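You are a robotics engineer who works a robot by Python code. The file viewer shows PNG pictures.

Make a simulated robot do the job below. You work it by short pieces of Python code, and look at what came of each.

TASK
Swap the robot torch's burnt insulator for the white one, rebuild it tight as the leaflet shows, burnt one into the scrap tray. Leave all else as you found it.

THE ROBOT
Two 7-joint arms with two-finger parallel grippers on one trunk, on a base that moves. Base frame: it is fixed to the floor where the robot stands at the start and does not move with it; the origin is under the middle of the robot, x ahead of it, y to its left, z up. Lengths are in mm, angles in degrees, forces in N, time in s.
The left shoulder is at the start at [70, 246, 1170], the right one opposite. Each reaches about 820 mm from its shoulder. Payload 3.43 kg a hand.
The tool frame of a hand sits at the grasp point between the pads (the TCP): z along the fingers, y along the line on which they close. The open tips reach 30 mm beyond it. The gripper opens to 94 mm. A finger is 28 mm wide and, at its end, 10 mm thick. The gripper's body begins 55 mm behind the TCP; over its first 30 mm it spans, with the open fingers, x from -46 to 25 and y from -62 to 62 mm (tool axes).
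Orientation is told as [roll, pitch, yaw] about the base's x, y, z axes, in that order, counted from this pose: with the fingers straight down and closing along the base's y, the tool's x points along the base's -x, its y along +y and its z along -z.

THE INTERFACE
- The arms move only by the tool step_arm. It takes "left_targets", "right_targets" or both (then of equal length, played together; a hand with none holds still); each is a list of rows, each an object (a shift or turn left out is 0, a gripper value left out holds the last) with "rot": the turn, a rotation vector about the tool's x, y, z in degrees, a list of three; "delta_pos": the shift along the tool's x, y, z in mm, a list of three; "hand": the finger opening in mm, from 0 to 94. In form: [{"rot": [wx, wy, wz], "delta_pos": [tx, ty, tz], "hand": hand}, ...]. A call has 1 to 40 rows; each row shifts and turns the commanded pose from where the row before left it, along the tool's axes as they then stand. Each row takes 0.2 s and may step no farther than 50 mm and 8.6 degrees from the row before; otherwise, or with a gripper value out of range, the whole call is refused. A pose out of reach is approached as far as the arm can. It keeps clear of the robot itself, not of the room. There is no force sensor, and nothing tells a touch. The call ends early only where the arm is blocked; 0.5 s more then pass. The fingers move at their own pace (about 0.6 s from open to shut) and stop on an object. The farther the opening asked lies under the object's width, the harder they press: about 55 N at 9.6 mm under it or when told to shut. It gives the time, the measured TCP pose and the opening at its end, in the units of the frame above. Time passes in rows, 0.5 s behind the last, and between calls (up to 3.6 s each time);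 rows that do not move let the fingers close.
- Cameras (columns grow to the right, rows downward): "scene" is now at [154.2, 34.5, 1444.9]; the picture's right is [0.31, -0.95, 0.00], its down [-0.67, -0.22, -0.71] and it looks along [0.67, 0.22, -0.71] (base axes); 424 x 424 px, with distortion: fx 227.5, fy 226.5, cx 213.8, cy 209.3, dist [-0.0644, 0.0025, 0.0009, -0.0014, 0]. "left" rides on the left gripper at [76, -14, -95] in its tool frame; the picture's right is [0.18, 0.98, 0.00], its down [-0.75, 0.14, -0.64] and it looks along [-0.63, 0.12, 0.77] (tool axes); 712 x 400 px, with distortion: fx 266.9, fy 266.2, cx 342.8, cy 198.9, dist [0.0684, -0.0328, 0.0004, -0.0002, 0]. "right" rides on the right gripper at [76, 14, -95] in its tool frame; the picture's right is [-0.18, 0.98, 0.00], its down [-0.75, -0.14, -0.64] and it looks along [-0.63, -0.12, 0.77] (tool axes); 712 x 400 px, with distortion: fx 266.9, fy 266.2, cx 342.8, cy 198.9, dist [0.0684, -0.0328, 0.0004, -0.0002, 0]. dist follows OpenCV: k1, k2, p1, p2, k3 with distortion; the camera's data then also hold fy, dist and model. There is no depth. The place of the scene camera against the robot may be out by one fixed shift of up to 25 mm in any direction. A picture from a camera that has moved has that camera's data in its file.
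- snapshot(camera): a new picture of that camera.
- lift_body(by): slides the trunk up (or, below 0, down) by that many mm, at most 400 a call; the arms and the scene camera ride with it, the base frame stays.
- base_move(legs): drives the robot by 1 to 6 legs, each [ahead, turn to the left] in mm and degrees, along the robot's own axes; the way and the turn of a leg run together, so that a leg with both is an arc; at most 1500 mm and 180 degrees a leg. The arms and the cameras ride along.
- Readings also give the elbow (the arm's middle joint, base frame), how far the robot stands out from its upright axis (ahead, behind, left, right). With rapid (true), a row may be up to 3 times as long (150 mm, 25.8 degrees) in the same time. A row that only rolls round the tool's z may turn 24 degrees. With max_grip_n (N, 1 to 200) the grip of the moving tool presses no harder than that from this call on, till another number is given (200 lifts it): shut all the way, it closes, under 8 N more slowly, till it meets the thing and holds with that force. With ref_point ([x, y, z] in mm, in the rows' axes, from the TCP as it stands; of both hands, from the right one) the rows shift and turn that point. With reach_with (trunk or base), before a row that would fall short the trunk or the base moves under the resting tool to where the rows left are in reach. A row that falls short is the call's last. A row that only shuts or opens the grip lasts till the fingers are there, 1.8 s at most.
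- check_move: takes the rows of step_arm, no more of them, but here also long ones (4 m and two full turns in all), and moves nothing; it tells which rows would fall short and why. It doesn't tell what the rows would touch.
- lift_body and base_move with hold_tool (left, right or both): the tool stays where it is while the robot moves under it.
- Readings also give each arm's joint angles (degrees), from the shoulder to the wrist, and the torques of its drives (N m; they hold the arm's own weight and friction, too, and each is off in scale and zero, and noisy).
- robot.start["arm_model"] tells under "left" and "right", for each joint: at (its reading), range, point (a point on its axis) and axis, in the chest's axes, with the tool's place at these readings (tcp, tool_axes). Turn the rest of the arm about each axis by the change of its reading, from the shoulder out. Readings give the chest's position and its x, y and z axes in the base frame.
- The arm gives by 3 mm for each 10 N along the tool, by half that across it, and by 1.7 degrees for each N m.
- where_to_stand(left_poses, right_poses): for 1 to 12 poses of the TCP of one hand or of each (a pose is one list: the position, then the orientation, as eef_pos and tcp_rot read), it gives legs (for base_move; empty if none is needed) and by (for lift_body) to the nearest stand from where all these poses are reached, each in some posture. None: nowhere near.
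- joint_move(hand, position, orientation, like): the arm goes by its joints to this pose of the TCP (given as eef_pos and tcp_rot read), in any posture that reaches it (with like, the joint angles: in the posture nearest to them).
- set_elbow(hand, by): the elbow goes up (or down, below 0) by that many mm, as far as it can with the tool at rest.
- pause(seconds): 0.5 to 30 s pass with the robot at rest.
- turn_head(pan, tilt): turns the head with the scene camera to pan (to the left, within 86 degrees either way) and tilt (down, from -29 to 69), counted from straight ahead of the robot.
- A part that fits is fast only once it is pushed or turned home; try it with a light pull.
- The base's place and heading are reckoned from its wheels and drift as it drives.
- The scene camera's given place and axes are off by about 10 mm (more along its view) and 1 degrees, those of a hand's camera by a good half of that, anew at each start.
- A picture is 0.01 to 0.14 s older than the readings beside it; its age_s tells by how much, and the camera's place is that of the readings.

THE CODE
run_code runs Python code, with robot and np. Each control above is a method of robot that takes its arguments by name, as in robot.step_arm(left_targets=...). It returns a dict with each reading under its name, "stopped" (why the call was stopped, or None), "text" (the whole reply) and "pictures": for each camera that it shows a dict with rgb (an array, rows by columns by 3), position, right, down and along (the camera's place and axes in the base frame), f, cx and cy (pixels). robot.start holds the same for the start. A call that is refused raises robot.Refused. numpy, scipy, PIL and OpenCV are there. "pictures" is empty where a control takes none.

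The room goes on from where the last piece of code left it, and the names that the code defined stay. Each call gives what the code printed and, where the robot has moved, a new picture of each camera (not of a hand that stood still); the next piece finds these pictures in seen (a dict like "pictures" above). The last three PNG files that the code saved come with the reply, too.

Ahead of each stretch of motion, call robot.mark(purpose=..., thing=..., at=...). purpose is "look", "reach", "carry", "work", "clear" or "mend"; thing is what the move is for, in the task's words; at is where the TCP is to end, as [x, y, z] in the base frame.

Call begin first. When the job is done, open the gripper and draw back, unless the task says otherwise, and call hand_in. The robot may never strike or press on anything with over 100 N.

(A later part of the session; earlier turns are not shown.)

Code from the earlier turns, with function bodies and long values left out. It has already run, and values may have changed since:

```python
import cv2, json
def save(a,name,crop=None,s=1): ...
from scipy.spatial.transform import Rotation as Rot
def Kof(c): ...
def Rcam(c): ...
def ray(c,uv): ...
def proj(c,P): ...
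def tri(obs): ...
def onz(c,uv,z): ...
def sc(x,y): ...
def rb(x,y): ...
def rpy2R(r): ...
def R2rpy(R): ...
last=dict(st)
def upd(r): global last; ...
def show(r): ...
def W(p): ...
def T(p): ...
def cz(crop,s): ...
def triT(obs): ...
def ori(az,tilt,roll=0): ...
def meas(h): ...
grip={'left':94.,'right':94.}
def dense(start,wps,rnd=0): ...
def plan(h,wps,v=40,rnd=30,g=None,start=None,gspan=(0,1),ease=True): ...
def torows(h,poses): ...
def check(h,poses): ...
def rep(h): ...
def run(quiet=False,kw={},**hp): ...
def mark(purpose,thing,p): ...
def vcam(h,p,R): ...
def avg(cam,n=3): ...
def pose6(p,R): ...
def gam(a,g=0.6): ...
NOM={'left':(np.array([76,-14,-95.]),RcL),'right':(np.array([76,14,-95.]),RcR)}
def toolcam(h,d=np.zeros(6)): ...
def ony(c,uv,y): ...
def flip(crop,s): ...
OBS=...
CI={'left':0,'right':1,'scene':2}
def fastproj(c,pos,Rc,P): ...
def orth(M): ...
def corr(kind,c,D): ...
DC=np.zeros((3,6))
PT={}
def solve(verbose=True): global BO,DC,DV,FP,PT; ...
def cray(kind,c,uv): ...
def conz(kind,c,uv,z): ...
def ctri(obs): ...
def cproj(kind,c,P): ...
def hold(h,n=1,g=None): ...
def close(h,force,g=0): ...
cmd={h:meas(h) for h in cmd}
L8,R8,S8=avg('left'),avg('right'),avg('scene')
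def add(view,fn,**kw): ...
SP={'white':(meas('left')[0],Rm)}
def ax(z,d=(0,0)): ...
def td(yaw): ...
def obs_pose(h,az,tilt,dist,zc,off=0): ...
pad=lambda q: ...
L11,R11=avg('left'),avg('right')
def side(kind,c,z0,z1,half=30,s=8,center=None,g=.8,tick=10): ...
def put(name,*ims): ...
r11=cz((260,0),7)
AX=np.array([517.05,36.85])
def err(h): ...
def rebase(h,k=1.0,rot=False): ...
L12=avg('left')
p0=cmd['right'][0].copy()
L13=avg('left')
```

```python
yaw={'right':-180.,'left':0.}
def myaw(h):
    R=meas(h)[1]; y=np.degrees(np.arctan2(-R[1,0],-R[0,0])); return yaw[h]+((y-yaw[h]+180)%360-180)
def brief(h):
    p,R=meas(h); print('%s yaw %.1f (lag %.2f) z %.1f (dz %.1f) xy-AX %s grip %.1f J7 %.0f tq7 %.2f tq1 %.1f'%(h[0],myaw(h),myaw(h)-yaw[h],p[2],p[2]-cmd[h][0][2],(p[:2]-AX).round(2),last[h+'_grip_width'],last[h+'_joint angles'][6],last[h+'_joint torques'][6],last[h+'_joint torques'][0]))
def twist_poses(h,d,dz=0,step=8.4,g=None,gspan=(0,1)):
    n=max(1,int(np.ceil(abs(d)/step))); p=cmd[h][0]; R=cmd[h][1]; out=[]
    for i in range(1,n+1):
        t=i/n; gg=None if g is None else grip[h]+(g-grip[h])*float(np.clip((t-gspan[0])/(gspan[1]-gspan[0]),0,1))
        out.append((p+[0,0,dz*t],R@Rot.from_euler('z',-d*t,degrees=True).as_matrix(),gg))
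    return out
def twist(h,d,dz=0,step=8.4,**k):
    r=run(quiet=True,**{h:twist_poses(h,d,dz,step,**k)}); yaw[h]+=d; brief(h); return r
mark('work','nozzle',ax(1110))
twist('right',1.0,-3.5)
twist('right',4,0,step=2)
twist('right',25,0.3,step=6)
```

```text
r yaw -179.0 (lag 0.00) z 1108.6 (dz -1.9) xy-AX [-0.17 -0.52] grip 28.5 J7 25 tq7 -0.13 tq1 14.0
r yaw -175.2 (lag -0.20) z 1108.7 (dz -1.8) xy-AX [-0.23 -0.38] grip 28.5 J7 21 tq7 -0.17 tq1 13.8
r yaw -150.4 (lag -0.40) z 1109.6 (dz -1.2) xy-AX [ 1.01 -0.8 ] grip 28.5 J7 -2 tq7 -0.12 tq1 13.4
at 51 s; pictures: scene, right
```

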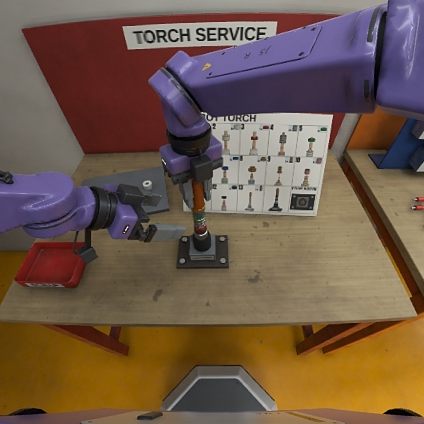

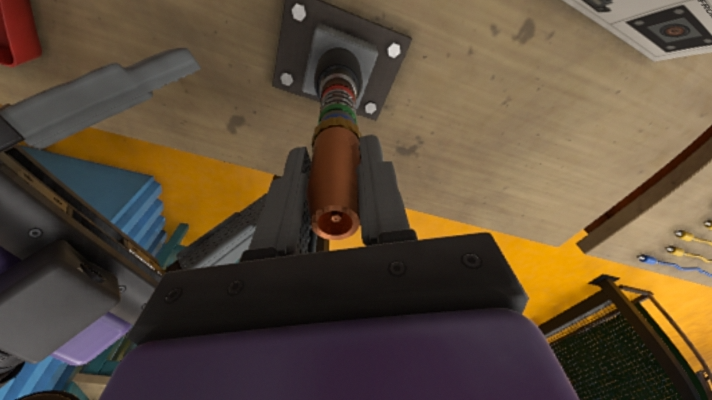

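```python
L14=avg('left'); put('a.png',side('left',L13,1040,1090,25,12),side('left',L14,1040,1090,25,12)); rep('right')
```

```text
right t 50.8 pos [ 518.059   36.052 1109.6  ] err [ 1.009 -0.798 -1.2  ] roterr [-0.199 -0.301  0.399] grip 28.5 q [142.8, -2.8, 48.0, 83.3, 129.1, 83.6, -1.5] tq [13.37, 6.45, 5.63, -8.1, -0.27, -0.93, -0.12]
at 51 s; pictures: a.png
```

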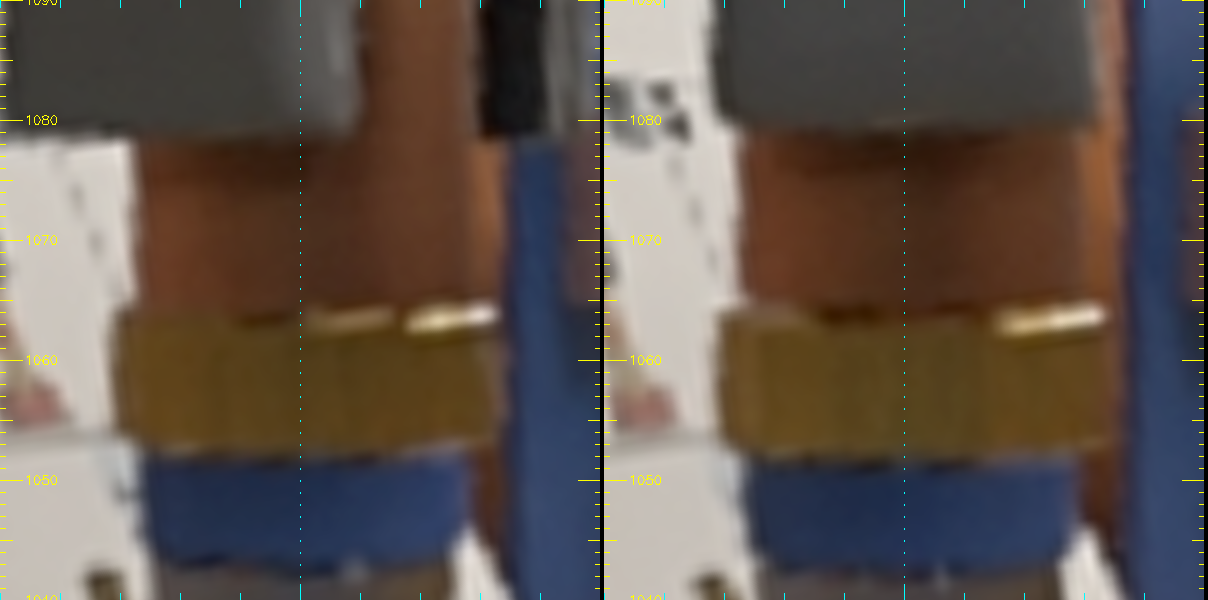

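```python
twist('right',60,2)
twist('right',60,1.5)
L15=avg('left'); put('a.png',side('left',L15,1040,1100,30,10)); rep('right')
```

```text
r yaw -90.0 (lag 0.00) z 1109.2 (dz -3.6) xy-AX [ 0.81 -2.56] grip 28.5 J7 -58 tq7 -0.08 tq1 14.8
r yaw -29.8 (lag 0.20) z 1111.2 (dz -3.1) xy-AX [ 2.45 -0.97] grip 28.5 J7 -116 tq7 -0.08 tq1 17.4
right t 55.1 pos [ 519.505   35.876 1111.2  ] err [ 2.455 -0.974 -3.1  ] roterr [ 0.199 -0.4   -0.199] grip 28.5 q [133.3, 4.3, 60.1, 83.4, 110.1, 91.1, -116.1] tq [17.4, 5.78, 10.49, -8.32, 0.03, -0.25, -0.08]
at 55 s; pictures: scene, right, a.png
```

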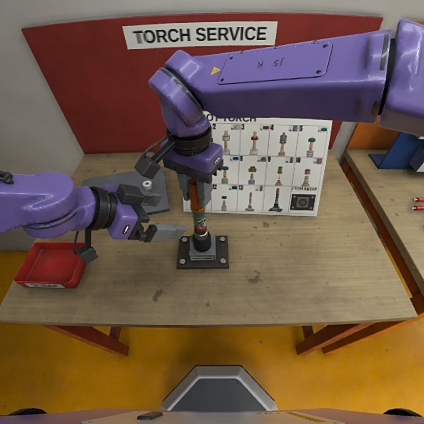

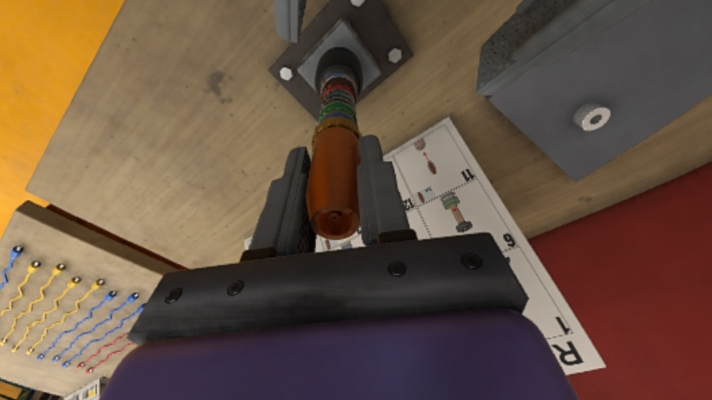

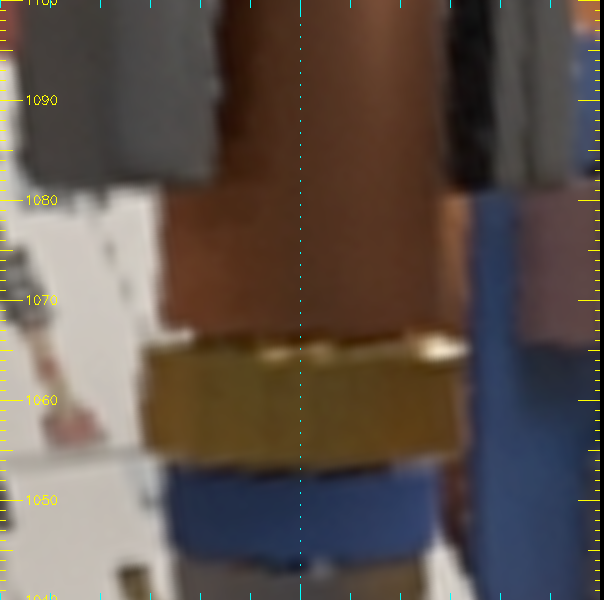

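```python
def gray(c): return cv2.cvtColor(c['rgb'],cv2.COLOR_RGB2GRAY).astype(np.float32)
def shift(c0,c1,box,m=6):
    x0,y0,x1,y1=box; A=gray(c0)[y0:y1,x0:x1]; B=gray(c1)[max(0,y0-m):y1+m,x0-m:x1+m]
    A=cv2.resize(A,None,fx=8,fy=8,interpolation=cv2.INTER_CUBIC);B=cv2.resize(B,None,fx=8,fy=8,interpolation=cv2.INTER_CUBIC)
    r=cv2.matchTemplate(B,A,cv2.TM_CCOEFF_NORMED);_,v,_,l=cv2.minMaxLoc(r); return l[0]/8-m,l[1]/8-min(m,y0),round(v,2)
for c in (L11,L12,L13,L14,L15):
    print(T(c['position']),Rot.from_matrix(orth(Rcam(L11)).T@orth(Rcam(c))).as_rotvec(degrees=True),'torch',shift(L11,c,(298,50,345,125)),'pred',cproj('left',c,ax(985))-cproj('left',L11,ax(985)),'far',shift(L11,c,(60,130,160,190)))
put('a.png',*[cv2.resize(gam(c['rgb'],.8)[::-1,::-1][170:260,375:430],None,fx=8,fy=8,interpolation=cv2.INTER_CUBIC) for c in (L13,L14,L15)])
print(last['chest position'],last['robot x, y, heading'])
```

```text
[ 401.481  202.863 1082.6  ] [0. 0. 0.] torch (0.0, 0.0, 1.0) pred [[0. 0.]] far (0.0, 0.0, 1.0)
[ 401.389  202.901 1082.7  ] [-0.004 -0.     0.01 ] torch (0.125, 0.0, 1.0) pred [[ 0.058 -0.087]] far (0.0, 0.0, 1.0)
[ 401.903  202.576 1082.6  ] [ 0.026 -0.002 -0.006] torch (0.0, -0.125, 0.99) pred [[-0.17  -0.156]] far (-0.125, 0.0, 0.99)
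[ 399.27   203.796 1083.2  ] [0.113 0.097 0.106] torch (1.0, -0.25, 0.98) pred [[0.922 1.239]] far (0.0, 0.125, 0.98)
[ 402.005  203.075 1084.   ] [ 0.102  0.017 -0.021] torch (-0.25, -0.625, 0.98) pred [[-0.455 -1.394]] far (-0.125, 0.0, 0.99)
[258.8, 100.4, 1170.5] [256.0, 100.2, 22.9]
at 55 s; pictures: a.png
```

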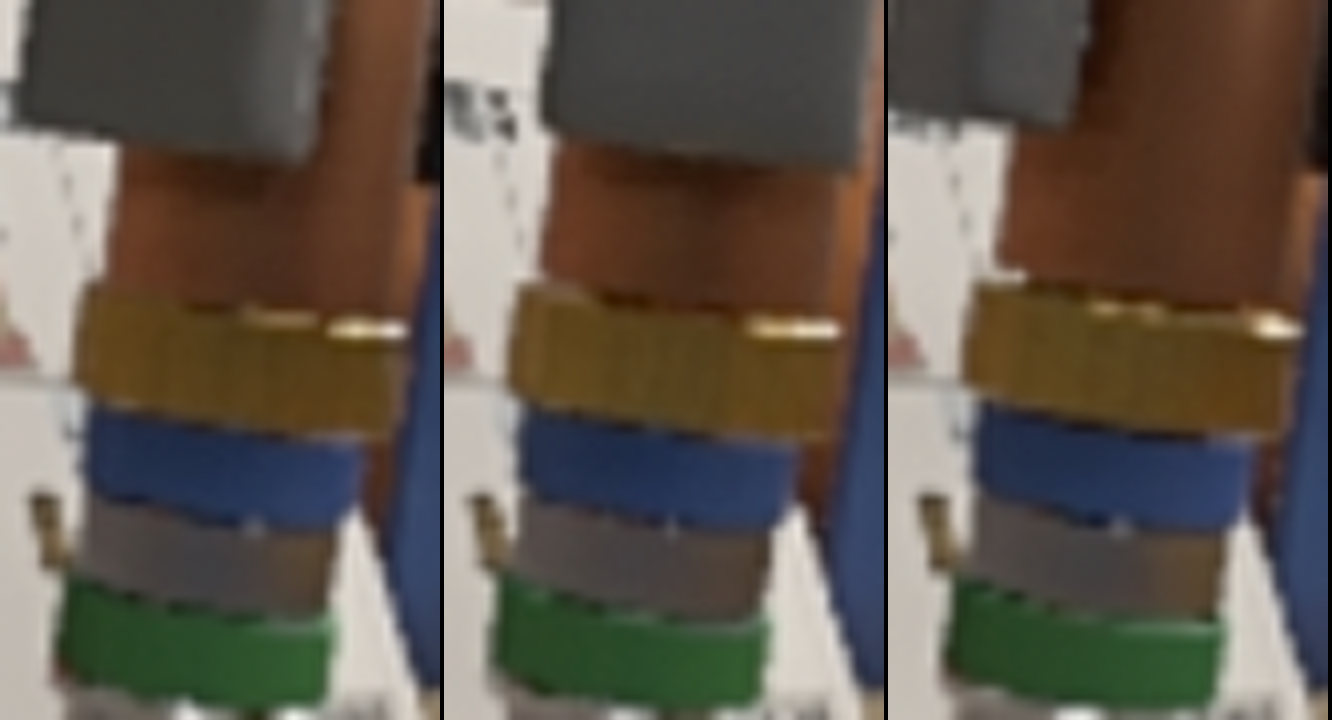

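```python
twist('right',48,0)
L16=avg('left'); put('a.png',side('left',L16,1040,1100,30,10))
```

```text
r yaw 18.0 (lag 0.00) z 1110.6 (dz -3.7) xy-AX [2.79 0.08] grip 28.5 J7 -163 tq7 -0.05 tq1 16.3
at 57 s; pictures: scene, right, a.png
```

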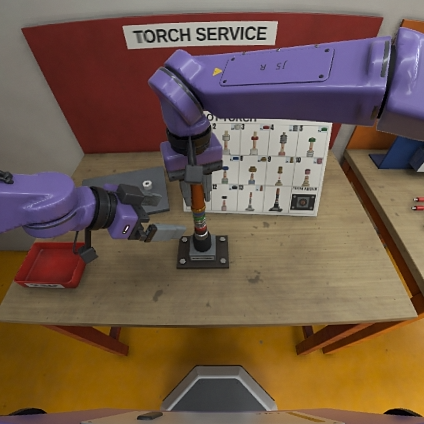

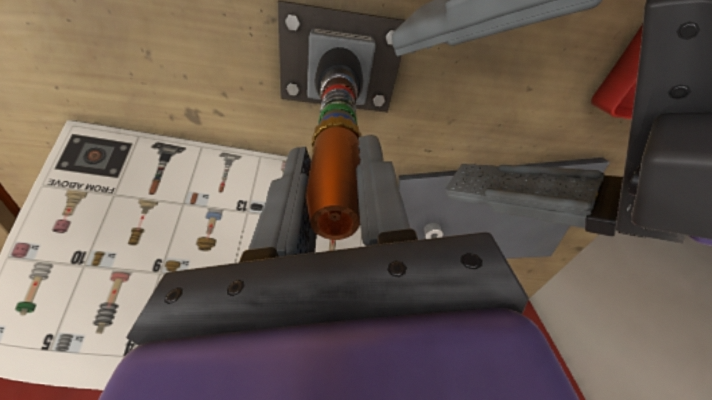

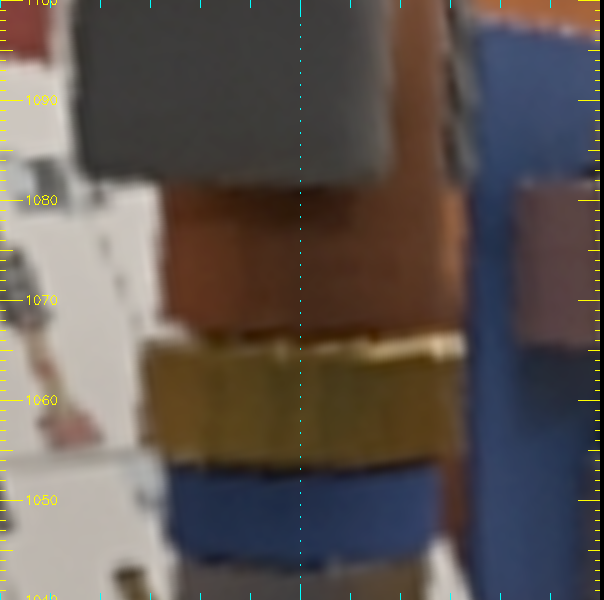

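```python
def intool(h,c,uv,zt):
    d=DC[CI[h]];Rc=NOM[h][1]; o=NOM[h][0]+Rc@d[:3]; dd=(Rc@Rot.from_rotvec(d[3:],degrees=True).as_matrix())@(orth(Rcam(c)).T@ray(c,uv)[1]); return o+dd*(zt-o[2])/dd[2]
Ra=avg('right')
mark('work','nozzle',ax(1111))
run(quiet=True,right=[(cmd['right'][0]+[0,0,-2.5],cmd['right'][1],None),(cmd['right'][0]+[0,0,-2.5],cmd['right'][1],40)]); brief('right'); Rb=avg('right')
twist('right',-325,0,step=23.5); Rc_=avg('right')
put('a.png',*[cv2.resize(gam(c['rgb'],.7)[170:260,290:380],None,fx=6,fy=6,interpolation=cv2.INTER_CUBIC) for c in (Ra,Rb,Rc_)])
```

```text
r yaw 18.0 (lag 0.00) z 1110.7 (dz -1.1) xy-AX [ 0.84 -0.18] grip 40.4 J7 -163 tq7 -0.03 tq1 13.4
r yaw -306.8 (lag 0.20) z 1110.9 (dz -0.9) xy-AX [0.57 1.24] grip 40.4 J7 149 tq7 -0.01 tq1 12.6
at 61 s; pictures: scene, right, a.png
```

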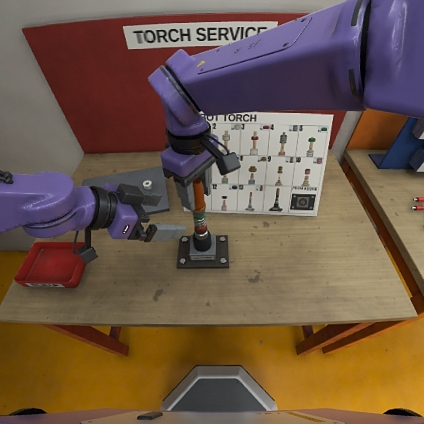

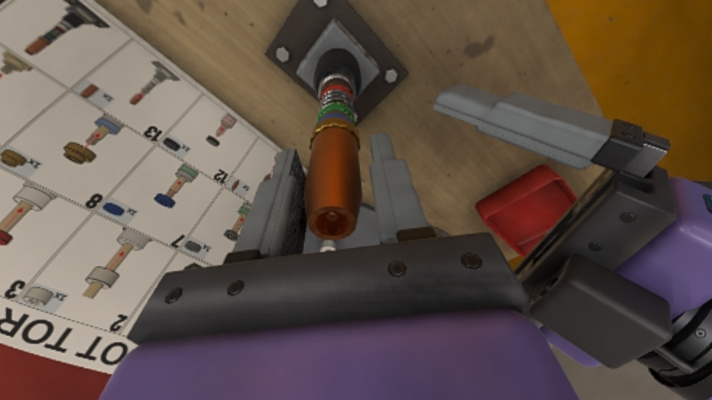

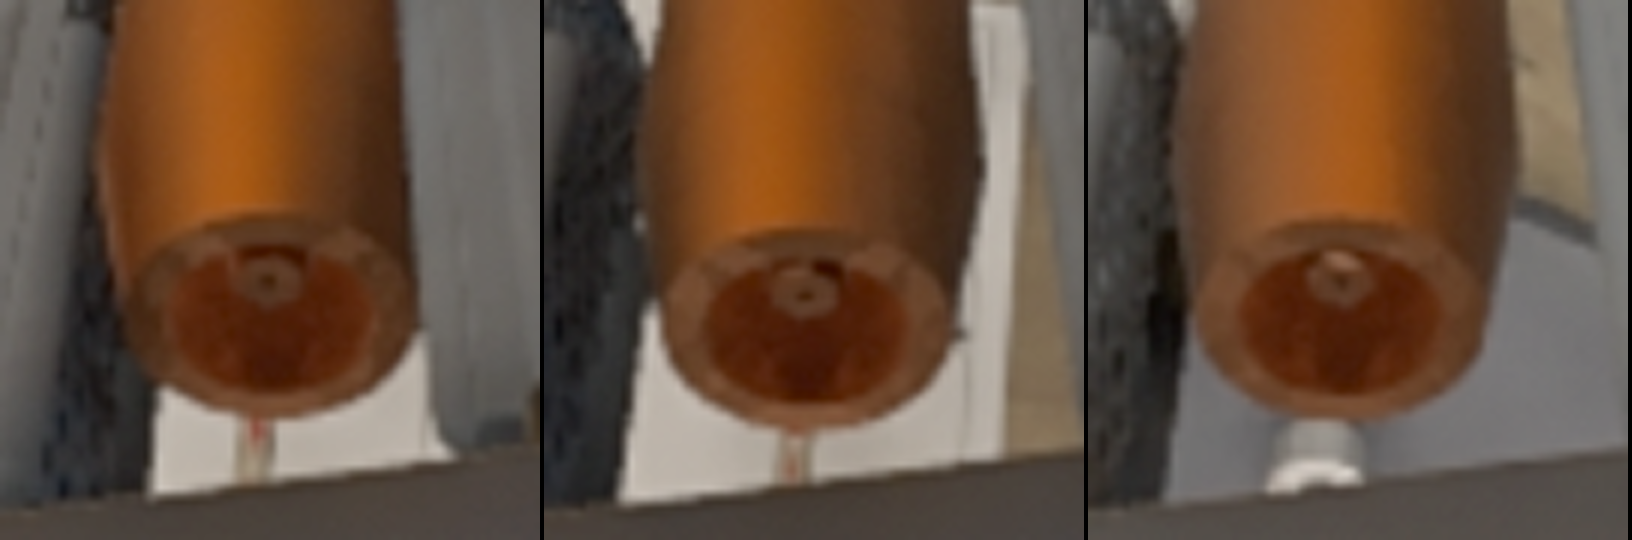

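```python
q=cz((290,170),6)
tipobs=[('right',R11,r11(555,1005)),('right',Ra,q(267,281)),('right',Rb,q(260,296)),('right',Rc_,q(254,282))]
print(ctri(tipobs))
for z in (1127,1128,1129,1130): print(z,[ (conz(k,c,uv,z)[:2]-AX).round(2).tolist() for k,c,uv in tipobs])
print('tool',[intool('right',c,uv,1110.7-1129).round(2) for k,c,uv in tipobs[1:]])
print('nozzle in tool',intool('right',Ra,q(273,315),-22.5))
```

```text
(array([ 518.349,   37.169, 1128.556]), [0.6, 0.3, 0.6, 1.2])
1127 [[-0.13, 0.72], [2.62, 0.72], [2.49, 0.93], [3.19, 0.26]]
1128 [[0.41, 0.6], [1.66, 0.65], [1.5, 0.86], [2.44, -0.35]]
1129 [[0.94, 0.49], [0.7, 0.57], [0.52, 0.78], [1.69, -0.96]]
1130 [[1.47, 0.38], [-0.27, 0.5], [-0.46, 0.7], [0.94, -1.57]]
tool [array([  1.24,  -0.24, -18.3 ]), array([ -0.2 ,  -1.08, -18.3 ]), array([  1.32,  -1.22, -18.3 ])]
nozzle in tool [  1.74    0.416 -22.5  ]
at 61 s; pictures: none, as the robot has not moved
```

```python
AX=np.array([517.6,37.0])
mark('work','nozzle',ax(1116))
run(quiet=True,right=[(cmd['right'][0]+[0.4,-1.3,0],cmd['right'][1],34)])
cmd['right']=(ax(1111),cmd['right'][1])
close('right',45); Rn=avg('right'); print('nozzle regrip', intool('right',Rn,(335,221),-22.5))
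noz_turn=198
for i in range(3):
    twist('right',100,3.5 if i==0 else 1.1); noz_turn+=100
    if err('right')[2]>-1.0: break
L17=avg('left'); put('a.png',side('left',L17,1040,1100,30,10))
```

```text
right t 62.7 pos [ 517.457   35.655 1110.3  ] err [-0.143 -1.345 -0.7  ] roterr [ 0.1 -0.2 -0.2] grip 28.1 q [148.4, -8.0, 40.9, 83.6, 141.2, 80.2, 149.4] tq [12.39, 6.74, 2.99, -6.53, -0.04, 0.01, -0.02]
nozzle regrip [  2.415   0.514 -22.5  ]
r yaw -207.1 (lag -0.10) z 1111.1 (dz -3.4) xy-AX [ 1.29 -1.3 ] grip 28.1 J7 58 tq7 -0.08 tq1 16.3
r yaw -107.0 (lag 0.00) z 1115.8 (dz 0.2) xy-AX [-0.04 -0.08] grip 28.1 J7 -39 tq7 -0.13 tq1 14.2
at 69 s; pictures: scene, right, a.png
```

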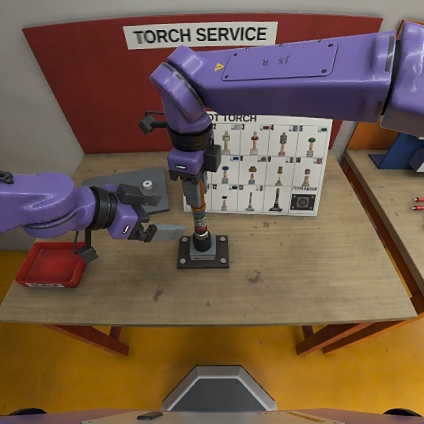

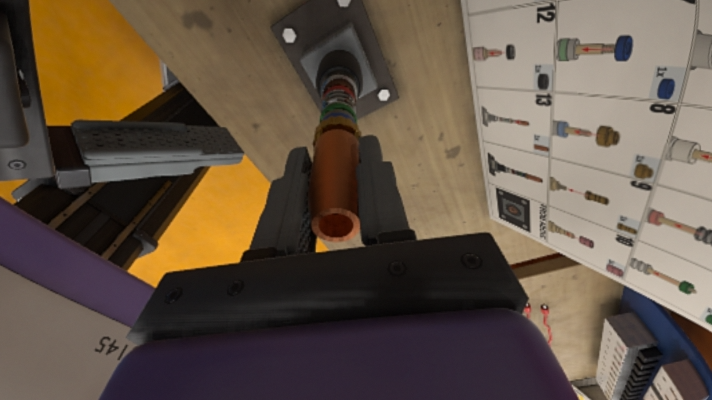

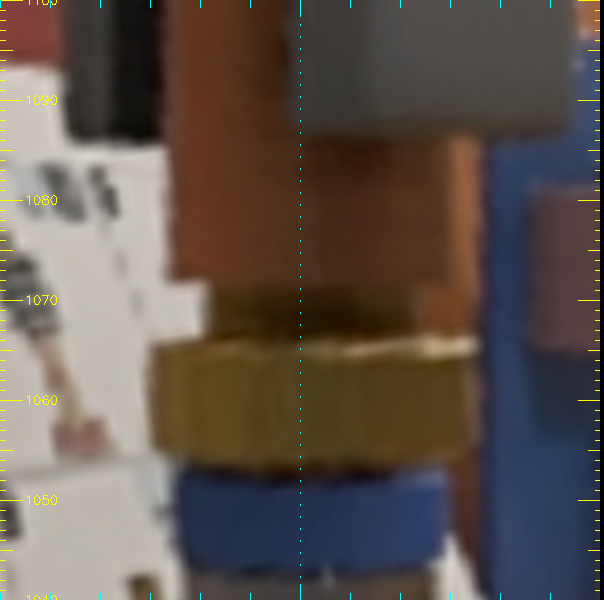

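```python
REF={'nozzle':dict(p=meas('right')[0],yaw=yaw['right'],img=avg('right'))}
mark('carry','nozzle',[540,-200,905])
run(right=plan('right',[(ax(1188),cmd['right'][1])],v=12))
L18=avg('left'); put('a.png',side('left',L18,1045,1140,25,11))
```

```text
right t 71.0 pos [ 518.336   35.935 1188.9  ] err [ 0.736 -1.065  0.9  ] roterr [-0.2  0.2 -0.1] grip 28.1 q [137.4, 4.1, 63.9, 75.5, 108.0, 104.4, -47.7] tq [12.99, 4.52, 6.28, -5.98, -0.13, 0.12, -0.07]
at 71 s; pictures: scene, right, a.png
```

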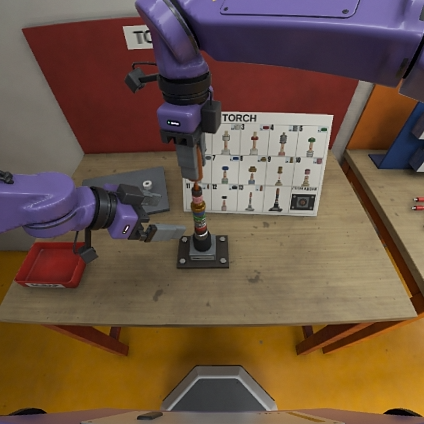

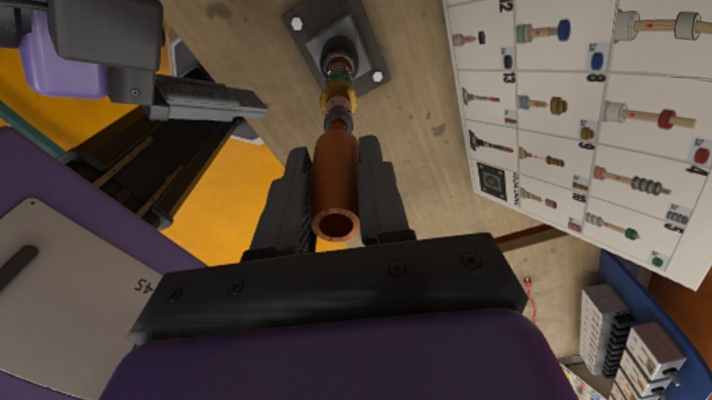

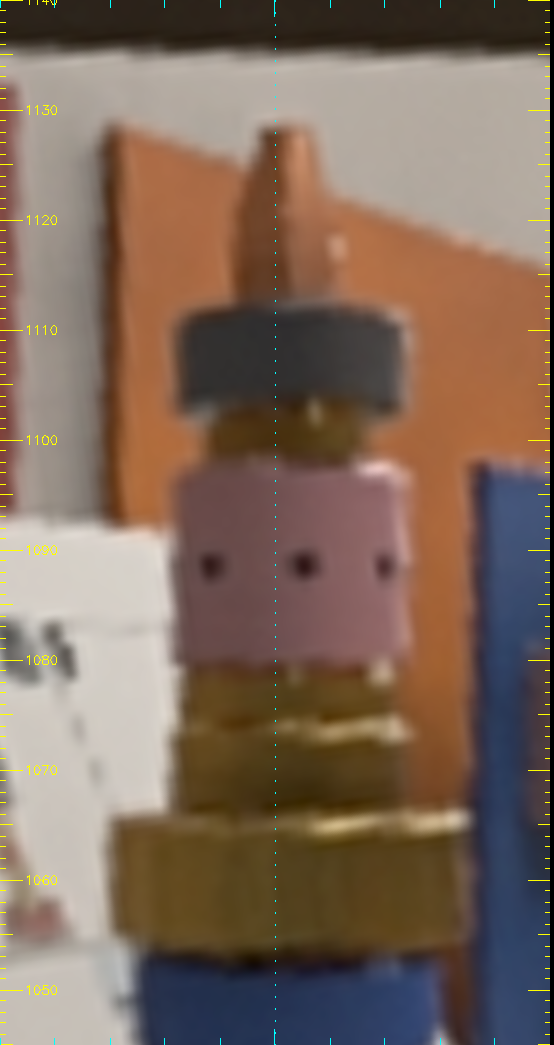

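```python
ZT=860.4; ZM=874.5
def descend(h,p,R,slow=5,v=3):
    return plan(h,[(p,R)],v=v,start=(np.array(p)+[0,0,slow],R),ease=False)
def clearpath(h,p,R,via,slow=5,v=40,rnd=50,**k):
    return plan(h,via+[(np.array(p)+[0,0,slow],R)],v=v,rnd=rnd,**k)+descend(h,p,R,slow)
Rn_=cmd['right'][1]; pn=np.array([540,-205,ZT+44.3-1.0])
mark('carry','nozzle',pn)
run(right=clearpath('right',pn,Rn_,[([528,-60,1185],Rn_),([540,-205,1040],Rn_)]))
print(meas('right')[0])
```

```text
right t 74.4 pos [ 542.92  -206.542  904.5  ] err [ 2.92  -1.542  0.8  ] roterr [-0.1  0.2 -0.1] grip 28.1 q [119.3, 38.3, 41.1, 104.0, 89.7, 67.2, -41.1] tq [14.1, -1.54, 8.35, -2.18, -0.16, -0.05, 0.03]
[ 542.92  -206.542  904.5  ]
at 74 s; pictures: scene, right
```

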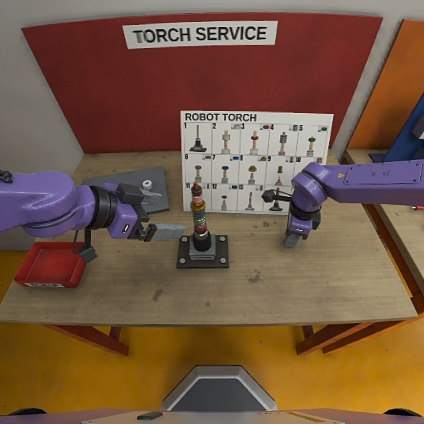

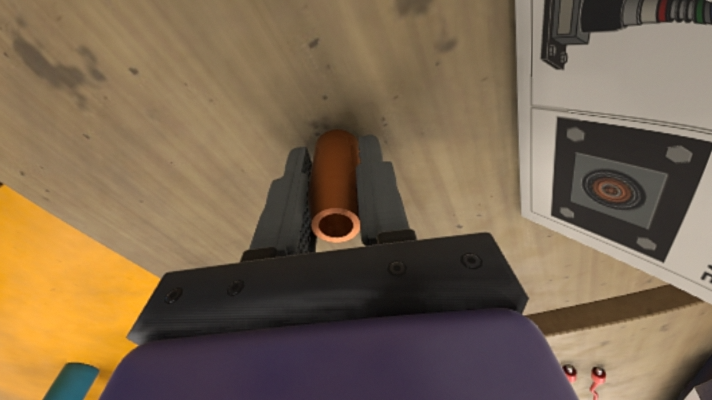

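```python
SP['nozzle']=dict(cmd=cmd['right'][0].copy(),meas=meas('right')[0],R=cmd['right'][1],yaw=yaw['right'],img=avg('right'))
def Rtd(h,y): return Rot.from_euler('z',y-yaw[h],degrees=True).as_matrix()@cmd[h][1]
mark('clear','nozzle',pn+[0,0,80])
run(quiet=True,right=hold('right',1,42)); brief('right')
SP['nozzle']['img_open']=avg('right'); SP['nozzle']['meas_open']=meas('right')[0]
mark('reach','black ring',ax(1134.5))
ps=plan('right',[(pn+[0,0,100],Rn_),([530,-90,1185],Rtd('right',-190)),(ax(1180),Rtd('right',-235))],rnd=50,v=44,g=34,gspan=(.3,.8)); yaw['right']=-235
run(right=ps)
R19=avg('right'); save(gam(R19['rgb'],.8),'a.png',(290,70,390,190),8)
```

```text
r yaw -106.9 (lag 0.10) z 904.8 (dz 1.1) xy-AX [  25.61 -243.88] grip 42.3 J7 -41 tq7 -0.02 tq1 14.4
right t 79.7 pos [ 519.859   35.943 1178.7  ] err [ 2.259 -1.057 -1.3  ] roterr [-0.  -0.1 -0.3] grip 33.9 q [142.1, 1.0, 56.2, 76.1, 118.2, 99.1, 78.2] tq [12.29, 4.98, 5.46, -6.22, -0.01, -0.04, 0.0]
at 80 s; pictures: scene, right, a.png
```

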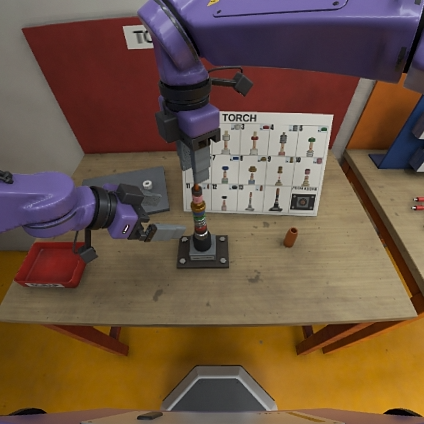

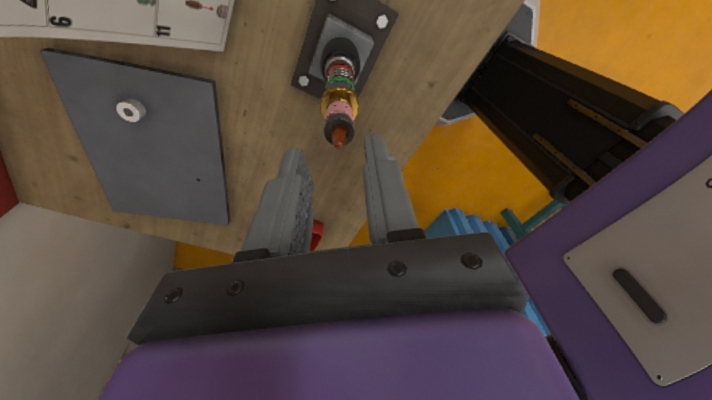

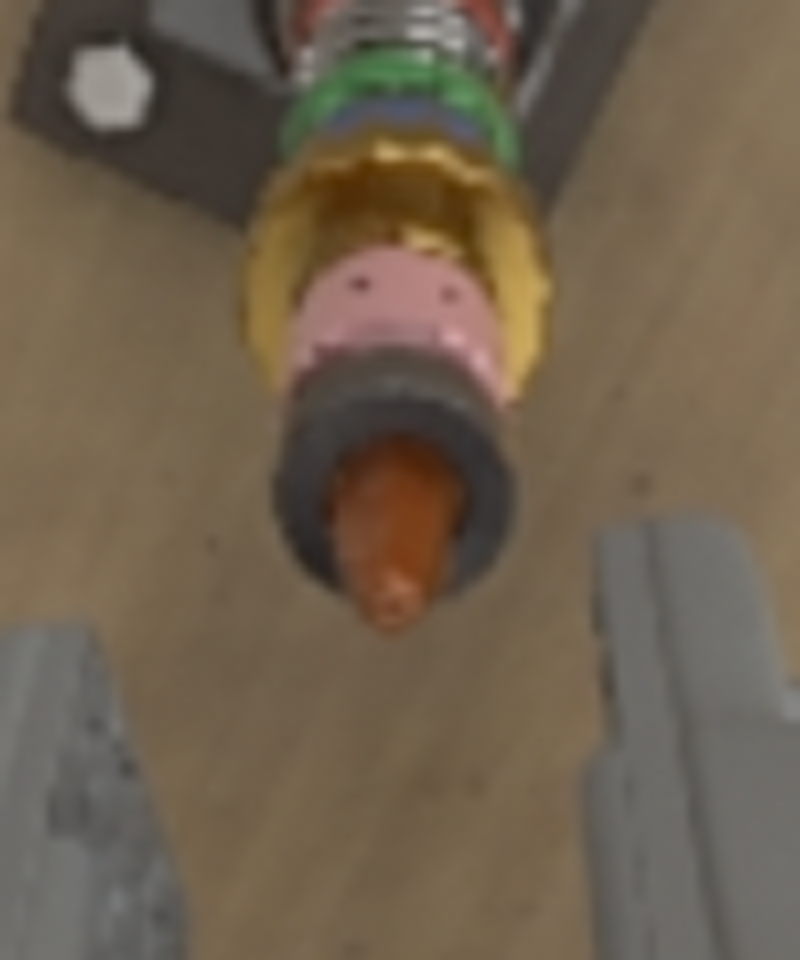

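```python
q=cz((290,70),8)
p,R=meas('right')
for nm,uv,z in [('tip',q(391,607),1128.6),('ring',q(395,500),1112)]:
    t=intool('right',R19,uv,p[2]-z); print(nm,t,'-> axis at',(p+R@t)[:2]-AX,'move',(R@t)[:2])
```

```text
tip [-0.838  0.605 50.1  ] -> axis at [ 1.23  -0.651] move [-1.029  0.406]
ring [ 0.3    1.009 66.7  ] -> axis at [ 1.542 -1.79 ] move [-0.717 -0.733]
at 80 s; pictures: none, as the robot has not moved
```

```python
BI={'right':np.array([-1.0,0.2]),'left':np.zeros(2)}   # command minus axis
def axc(h,z,d=(0,0)): return ax(z,BI[h]+np.array(d))
run(right=plan('right',[(axc('right',1134.8),cmd['right'][1])],v=15))
def look2(z0=1075,z1=1135,half=32,s=10,h='right',o='left',crop=(285,110,395,210),zoom=6):
    global LO,LH
    LO=avg(o);LH=avg(h)
    b=cv2.resize(gam(LH['rgb'],.8)[crop[1]:crop[3],crop[0]:crop[2]],None,fx=zoom,fy=zoom,interpolation=cv2.INTER_CUBIC)
    put('a.png',side(o,LO,z0,z1,half,s),b)
look2()
```

```text
right t 81.1 pos [ 517.662   36.654 1135.8  ] err [ 1.062 -0.546  1.   ] roterr [-0.  -0.1 -0.3] grip 33.9 q [140.0, 1.4, 54.7, 81.4, 119.7, 90.9, 83.4] tq [13.34, 4.75, 5.2, -5.79, -0.03, -0.01, -0.05]
at 81 s; pictures: scene, right, a.png
```

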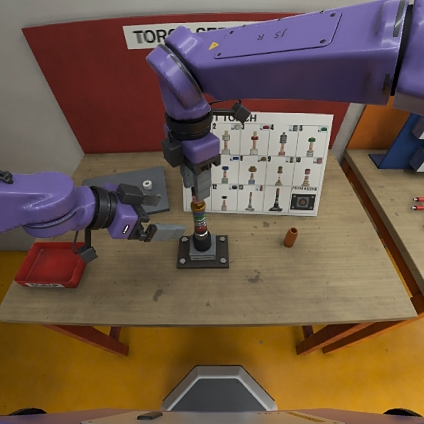

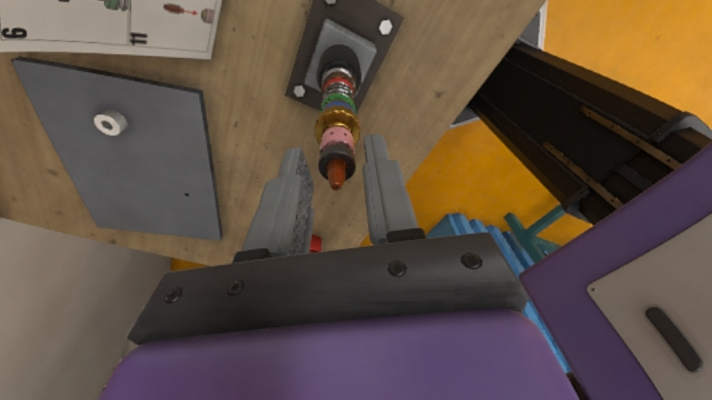

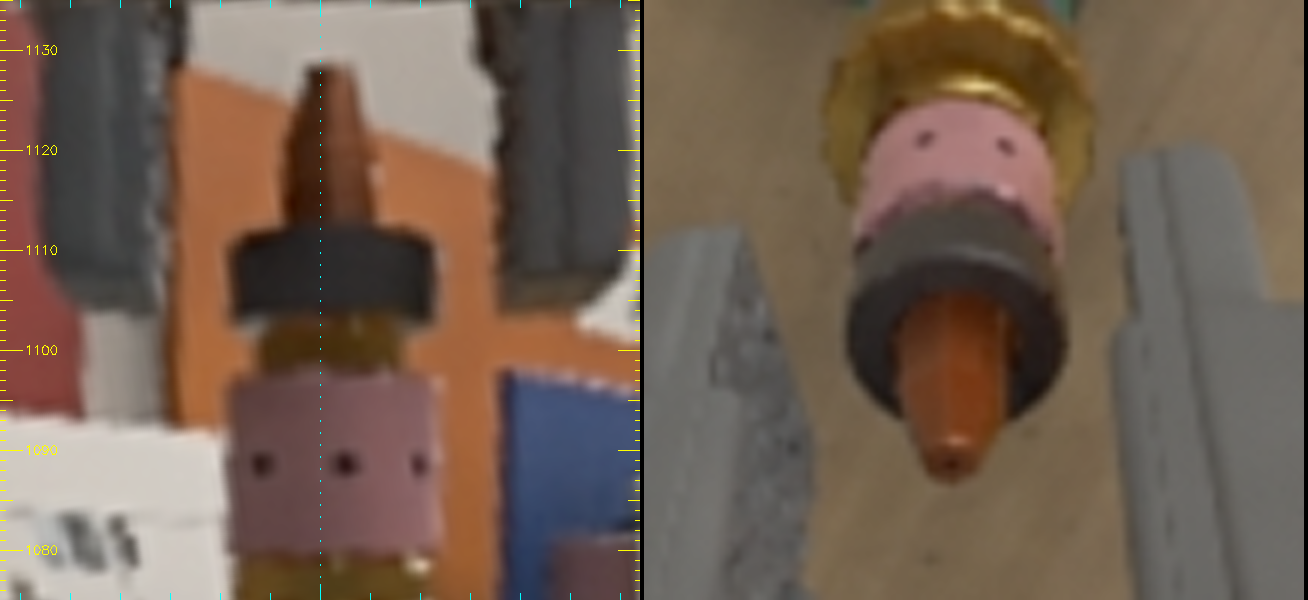

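```python
def ref(name,h,o):
    REF[name]=dict(cmd=cmd[h][0].copy(),p=meas(h)[0],R=cmd[h][1],yaw=yaw[h],img=avg(h),oimg=avg(o),g=last[h+'_grip_width'])
mark('reach','black ring',ax(1135))
close('right',15); ref('black','right','left')
mark('carry','black ring',[540,-140,893])
run(right=plan('right',[(axc('right',1170),cmd['right'][1])],v=10))
look2(1095,1140); REF['black']['up']=LH; REF['black']['upcmd']=cmd['right'][0].copy()
```

```text
right t 82.4 pos [ 517.464   36.955 1135.4  ] err [ 0.864 -0.245  0.6  ] roterr [-0.  -0.1 -0.3] grip 20.4 q [140.0, 1.3, 54.6, 81.4, 119.8, 90.8, 83.4] tq [12.44, 4.77, 5.45, -6.32, -0.13, 0.13, -0.05]
right t 83.9 pos [ 518.258   35.751 1169.4  ] err [ 1.658 -1.449 -0.6  ] roterr [-0.  -0.1 -0.3] grip 20.4 q [142.1, 0.9, 55.4, 77.5, 119.5, 96.8, 79.4] tq [13.17, 4.87, 5.38, -6.32, -0.09, 0.14, -0.06]
at 84 s; pictures: scene, right, a.png
```

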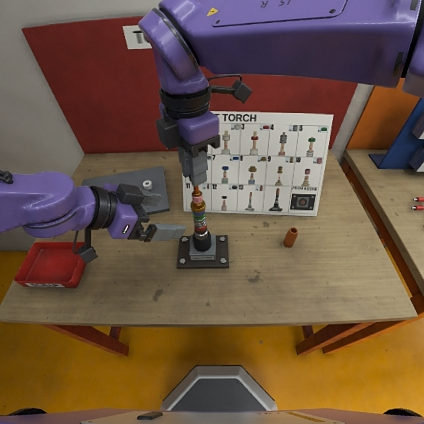

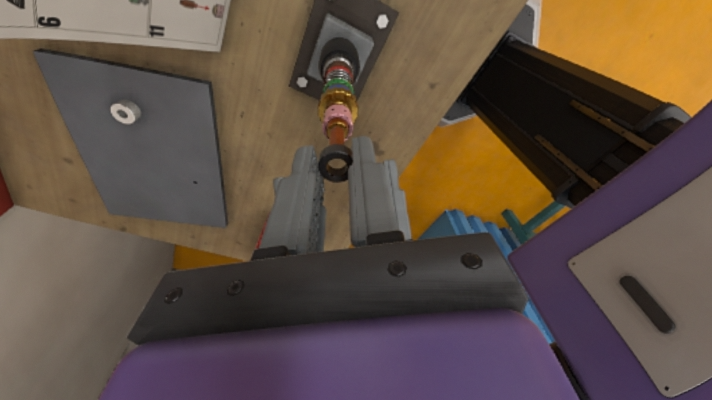

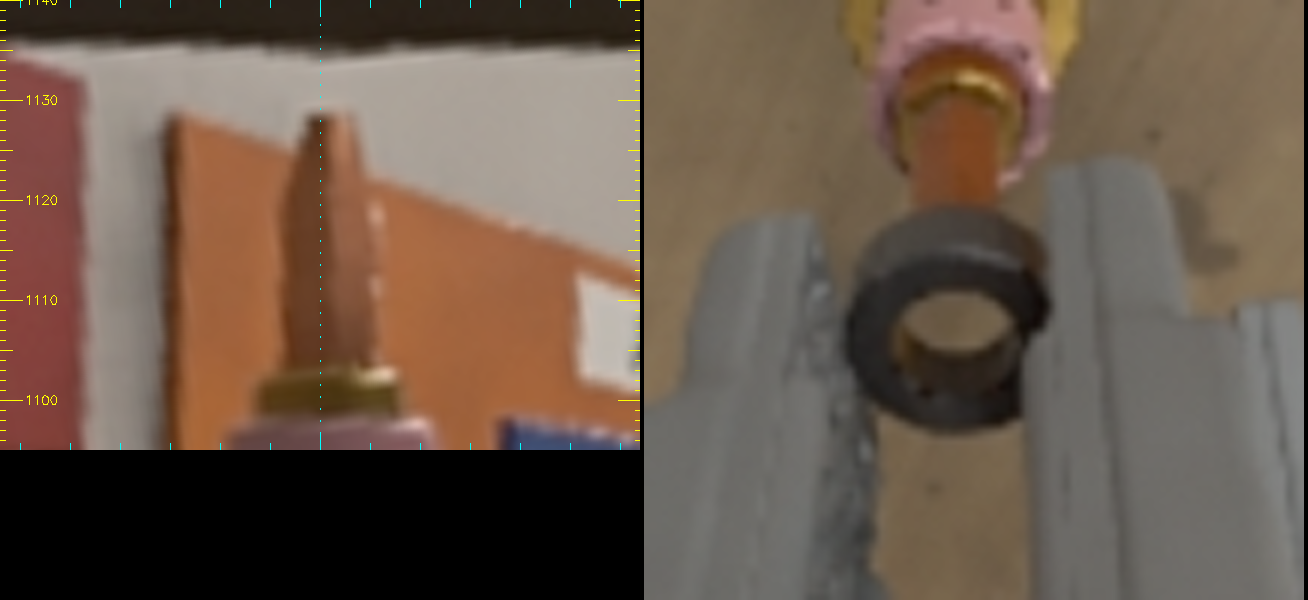

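```python
def setdown(name,h,g):
    SP[name]=dict(cmd=cmd[h][0].copy(),meas=meas(h)[0],R=cmd[h][1],yaw=yaw[h],img=avg(h))
    run(quiet=True,**{h:hold(h,1,g)})
    SP[name]['img_open']=avg(h); SP[name]['meas_open']=meas(h)[0]; print(name,'set',SP[name]['meas'],'open',SP[name]['meas_open'],'cmd',cmd[h][0])
Rb_=cmd['right'][1]; pb=np.array([535,-130,ZT+32.4-0.8])
mark('carry','black ring',pb)
run(right=clearpath('right',pb,Rb_,[([525,-50,1170],Rb_),([535,-130,1030],Rb_)]))
mark('clear','black ring',pb+[0,0,60])
setdown('black','right',34)
put('a.png',*[cv2.resize(gam(c['rgb'],.8)[110:210,285:395],None,fx=5,fy=5,interpolation=cv2.INTER_CUBIC) for c in (REF['black']['up'],SP['black']['img'],SP['black']['img_open'])])
```

```text
right t 87.0 pos [ 537.192 -130.413  892.7  ] err [ 2.192 -0.413  0.7  ] roterr [ 0.1  0.1 -0.2] grip 20.4 q [121.1, 20.3, 36.6, 101.3, 103.8, 56.5, 95.2] tq [13.83, 0.59, 6.06, -2.49, -0.22, -0.03, -0.01]
black set [ 537.192 -130.413  892.7  ] open [ 538.248 -131.51   889.6  ] cmd [ 535. -130.  892.]
at 88 s; pictures: scene, right, a.png
```

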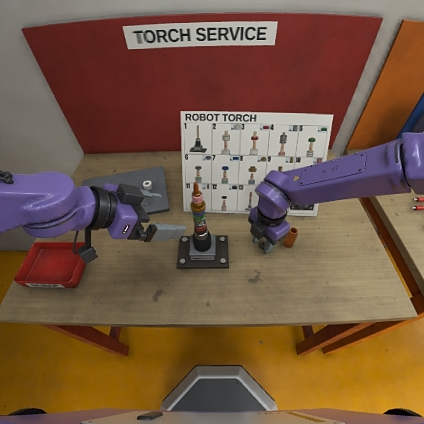

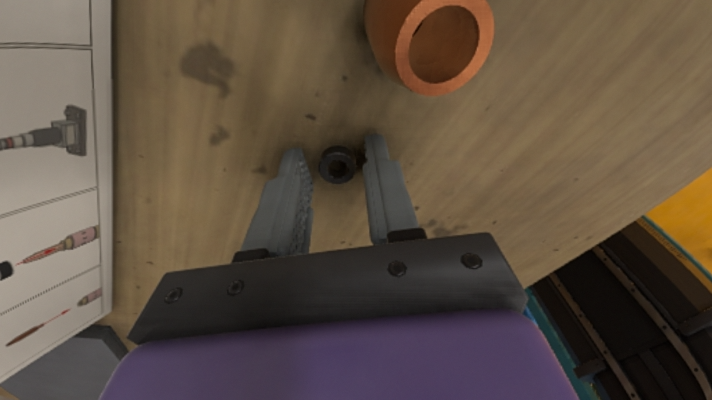

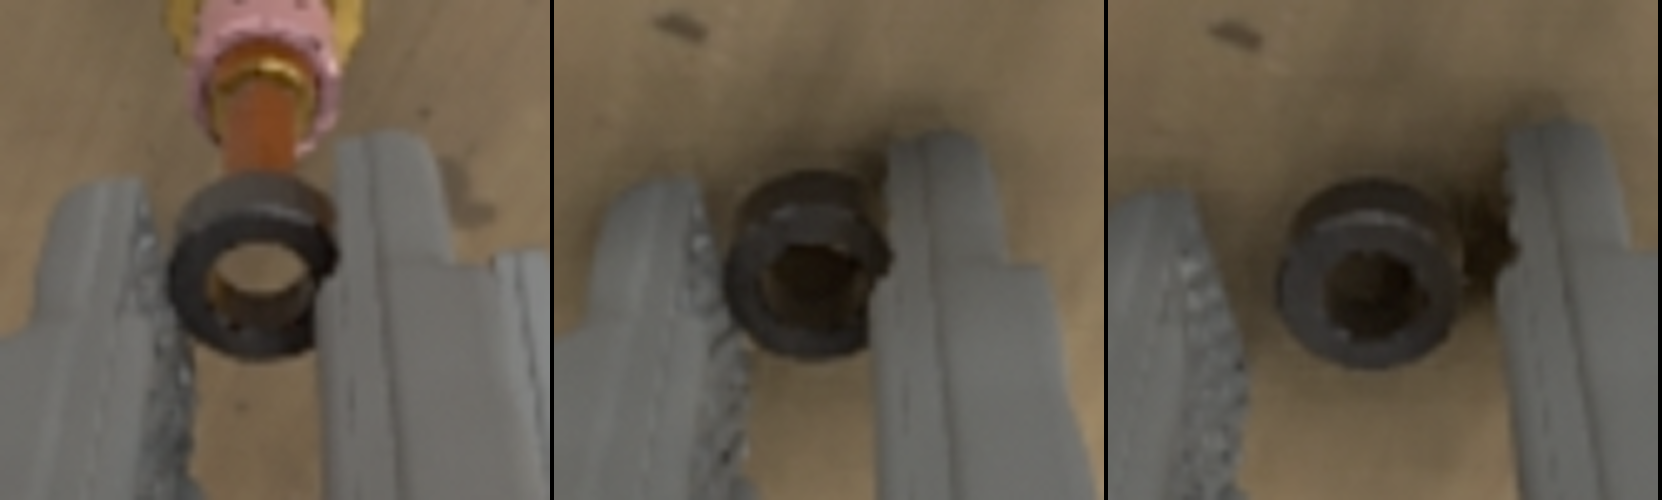

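```python
mark('reach','contact tip',ax(1136))
ps=plan('right',[(pb+[0,0,110],Rb_),([525,-60,1175],Rtd('right',-295)),(axc('right',1170),Rtd('right',-315))],rnd=50,v=44,g=22,gspan=(.3,.8)); yaw['right']=-315
run(right=ps)
look2(1095,1140)
```

```text
right t 91.5 pos [ 517.695   35.446 1169.2  ] err [ 1.095 -1.754 -0.8  ] roterr [-0.  -0.2 -0.1] grip 23.1 q [147.5, -3.1, 48.3, 77.7, 129.7, 93.4, 156.0] tq [11.75, 6.37, 4.29, -6.37, -0.12, 0.0, -0.05]
at 91 s; pictures: scene, right, a.png
```

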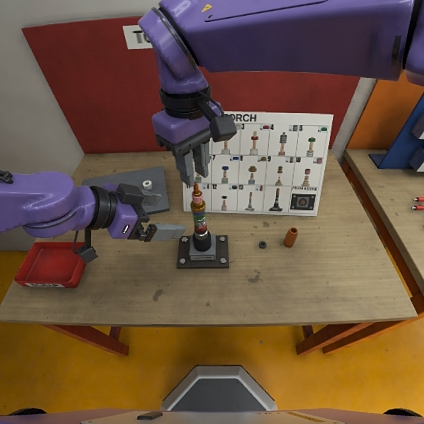

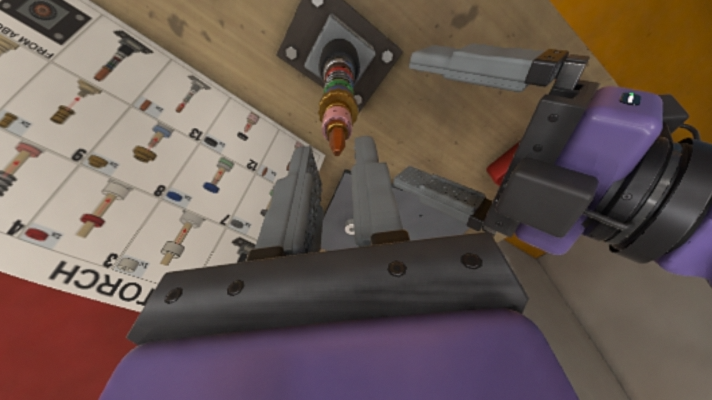

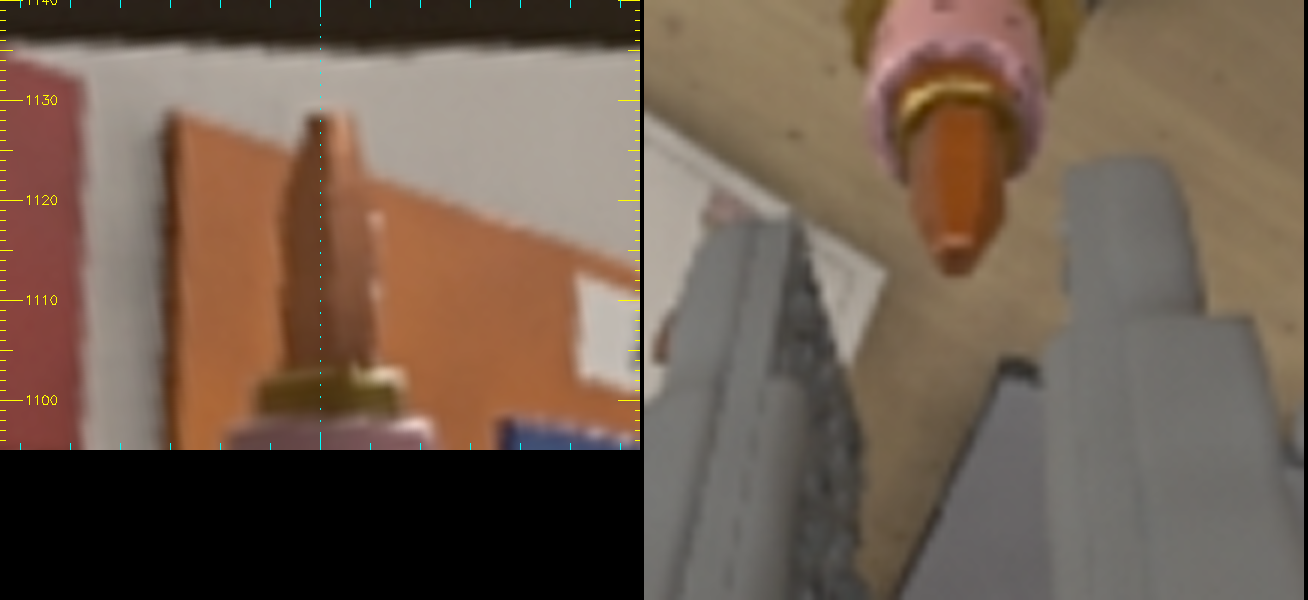

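```python
hq=lambda x,y,x0=644:cz((285,110),6)(x-x0,y)
def offs(h,c,uv,z,zt=None):
    p,R=meas(h); t=intool(h,c,uv,(p[2]-z) if zt is None else zt); print('tool',t.round(2),'move',(R@t)[:2].round(2),'axis',((p+R@t)[:2]-AX).round(2)); return (R@t)[:2]
m=offs('right',LH,hq(956,254),1128.6); offs('right',LH,hq(956,254),1128.6,1170-1128.6)
save(gam(LH['rgb'],.7),'b.png',(315,100,360,165),14)
```

```text
tool [ 0.09 -0.28 40.6 ] move [ 0.23 -0.16] axis [ 0.33 -1.72]
tool [-0.36 -0.38 41.4 ] move [0.63 0.09] axis [ 0.72 -1.47]
at 91 s; pictures: b.png
```

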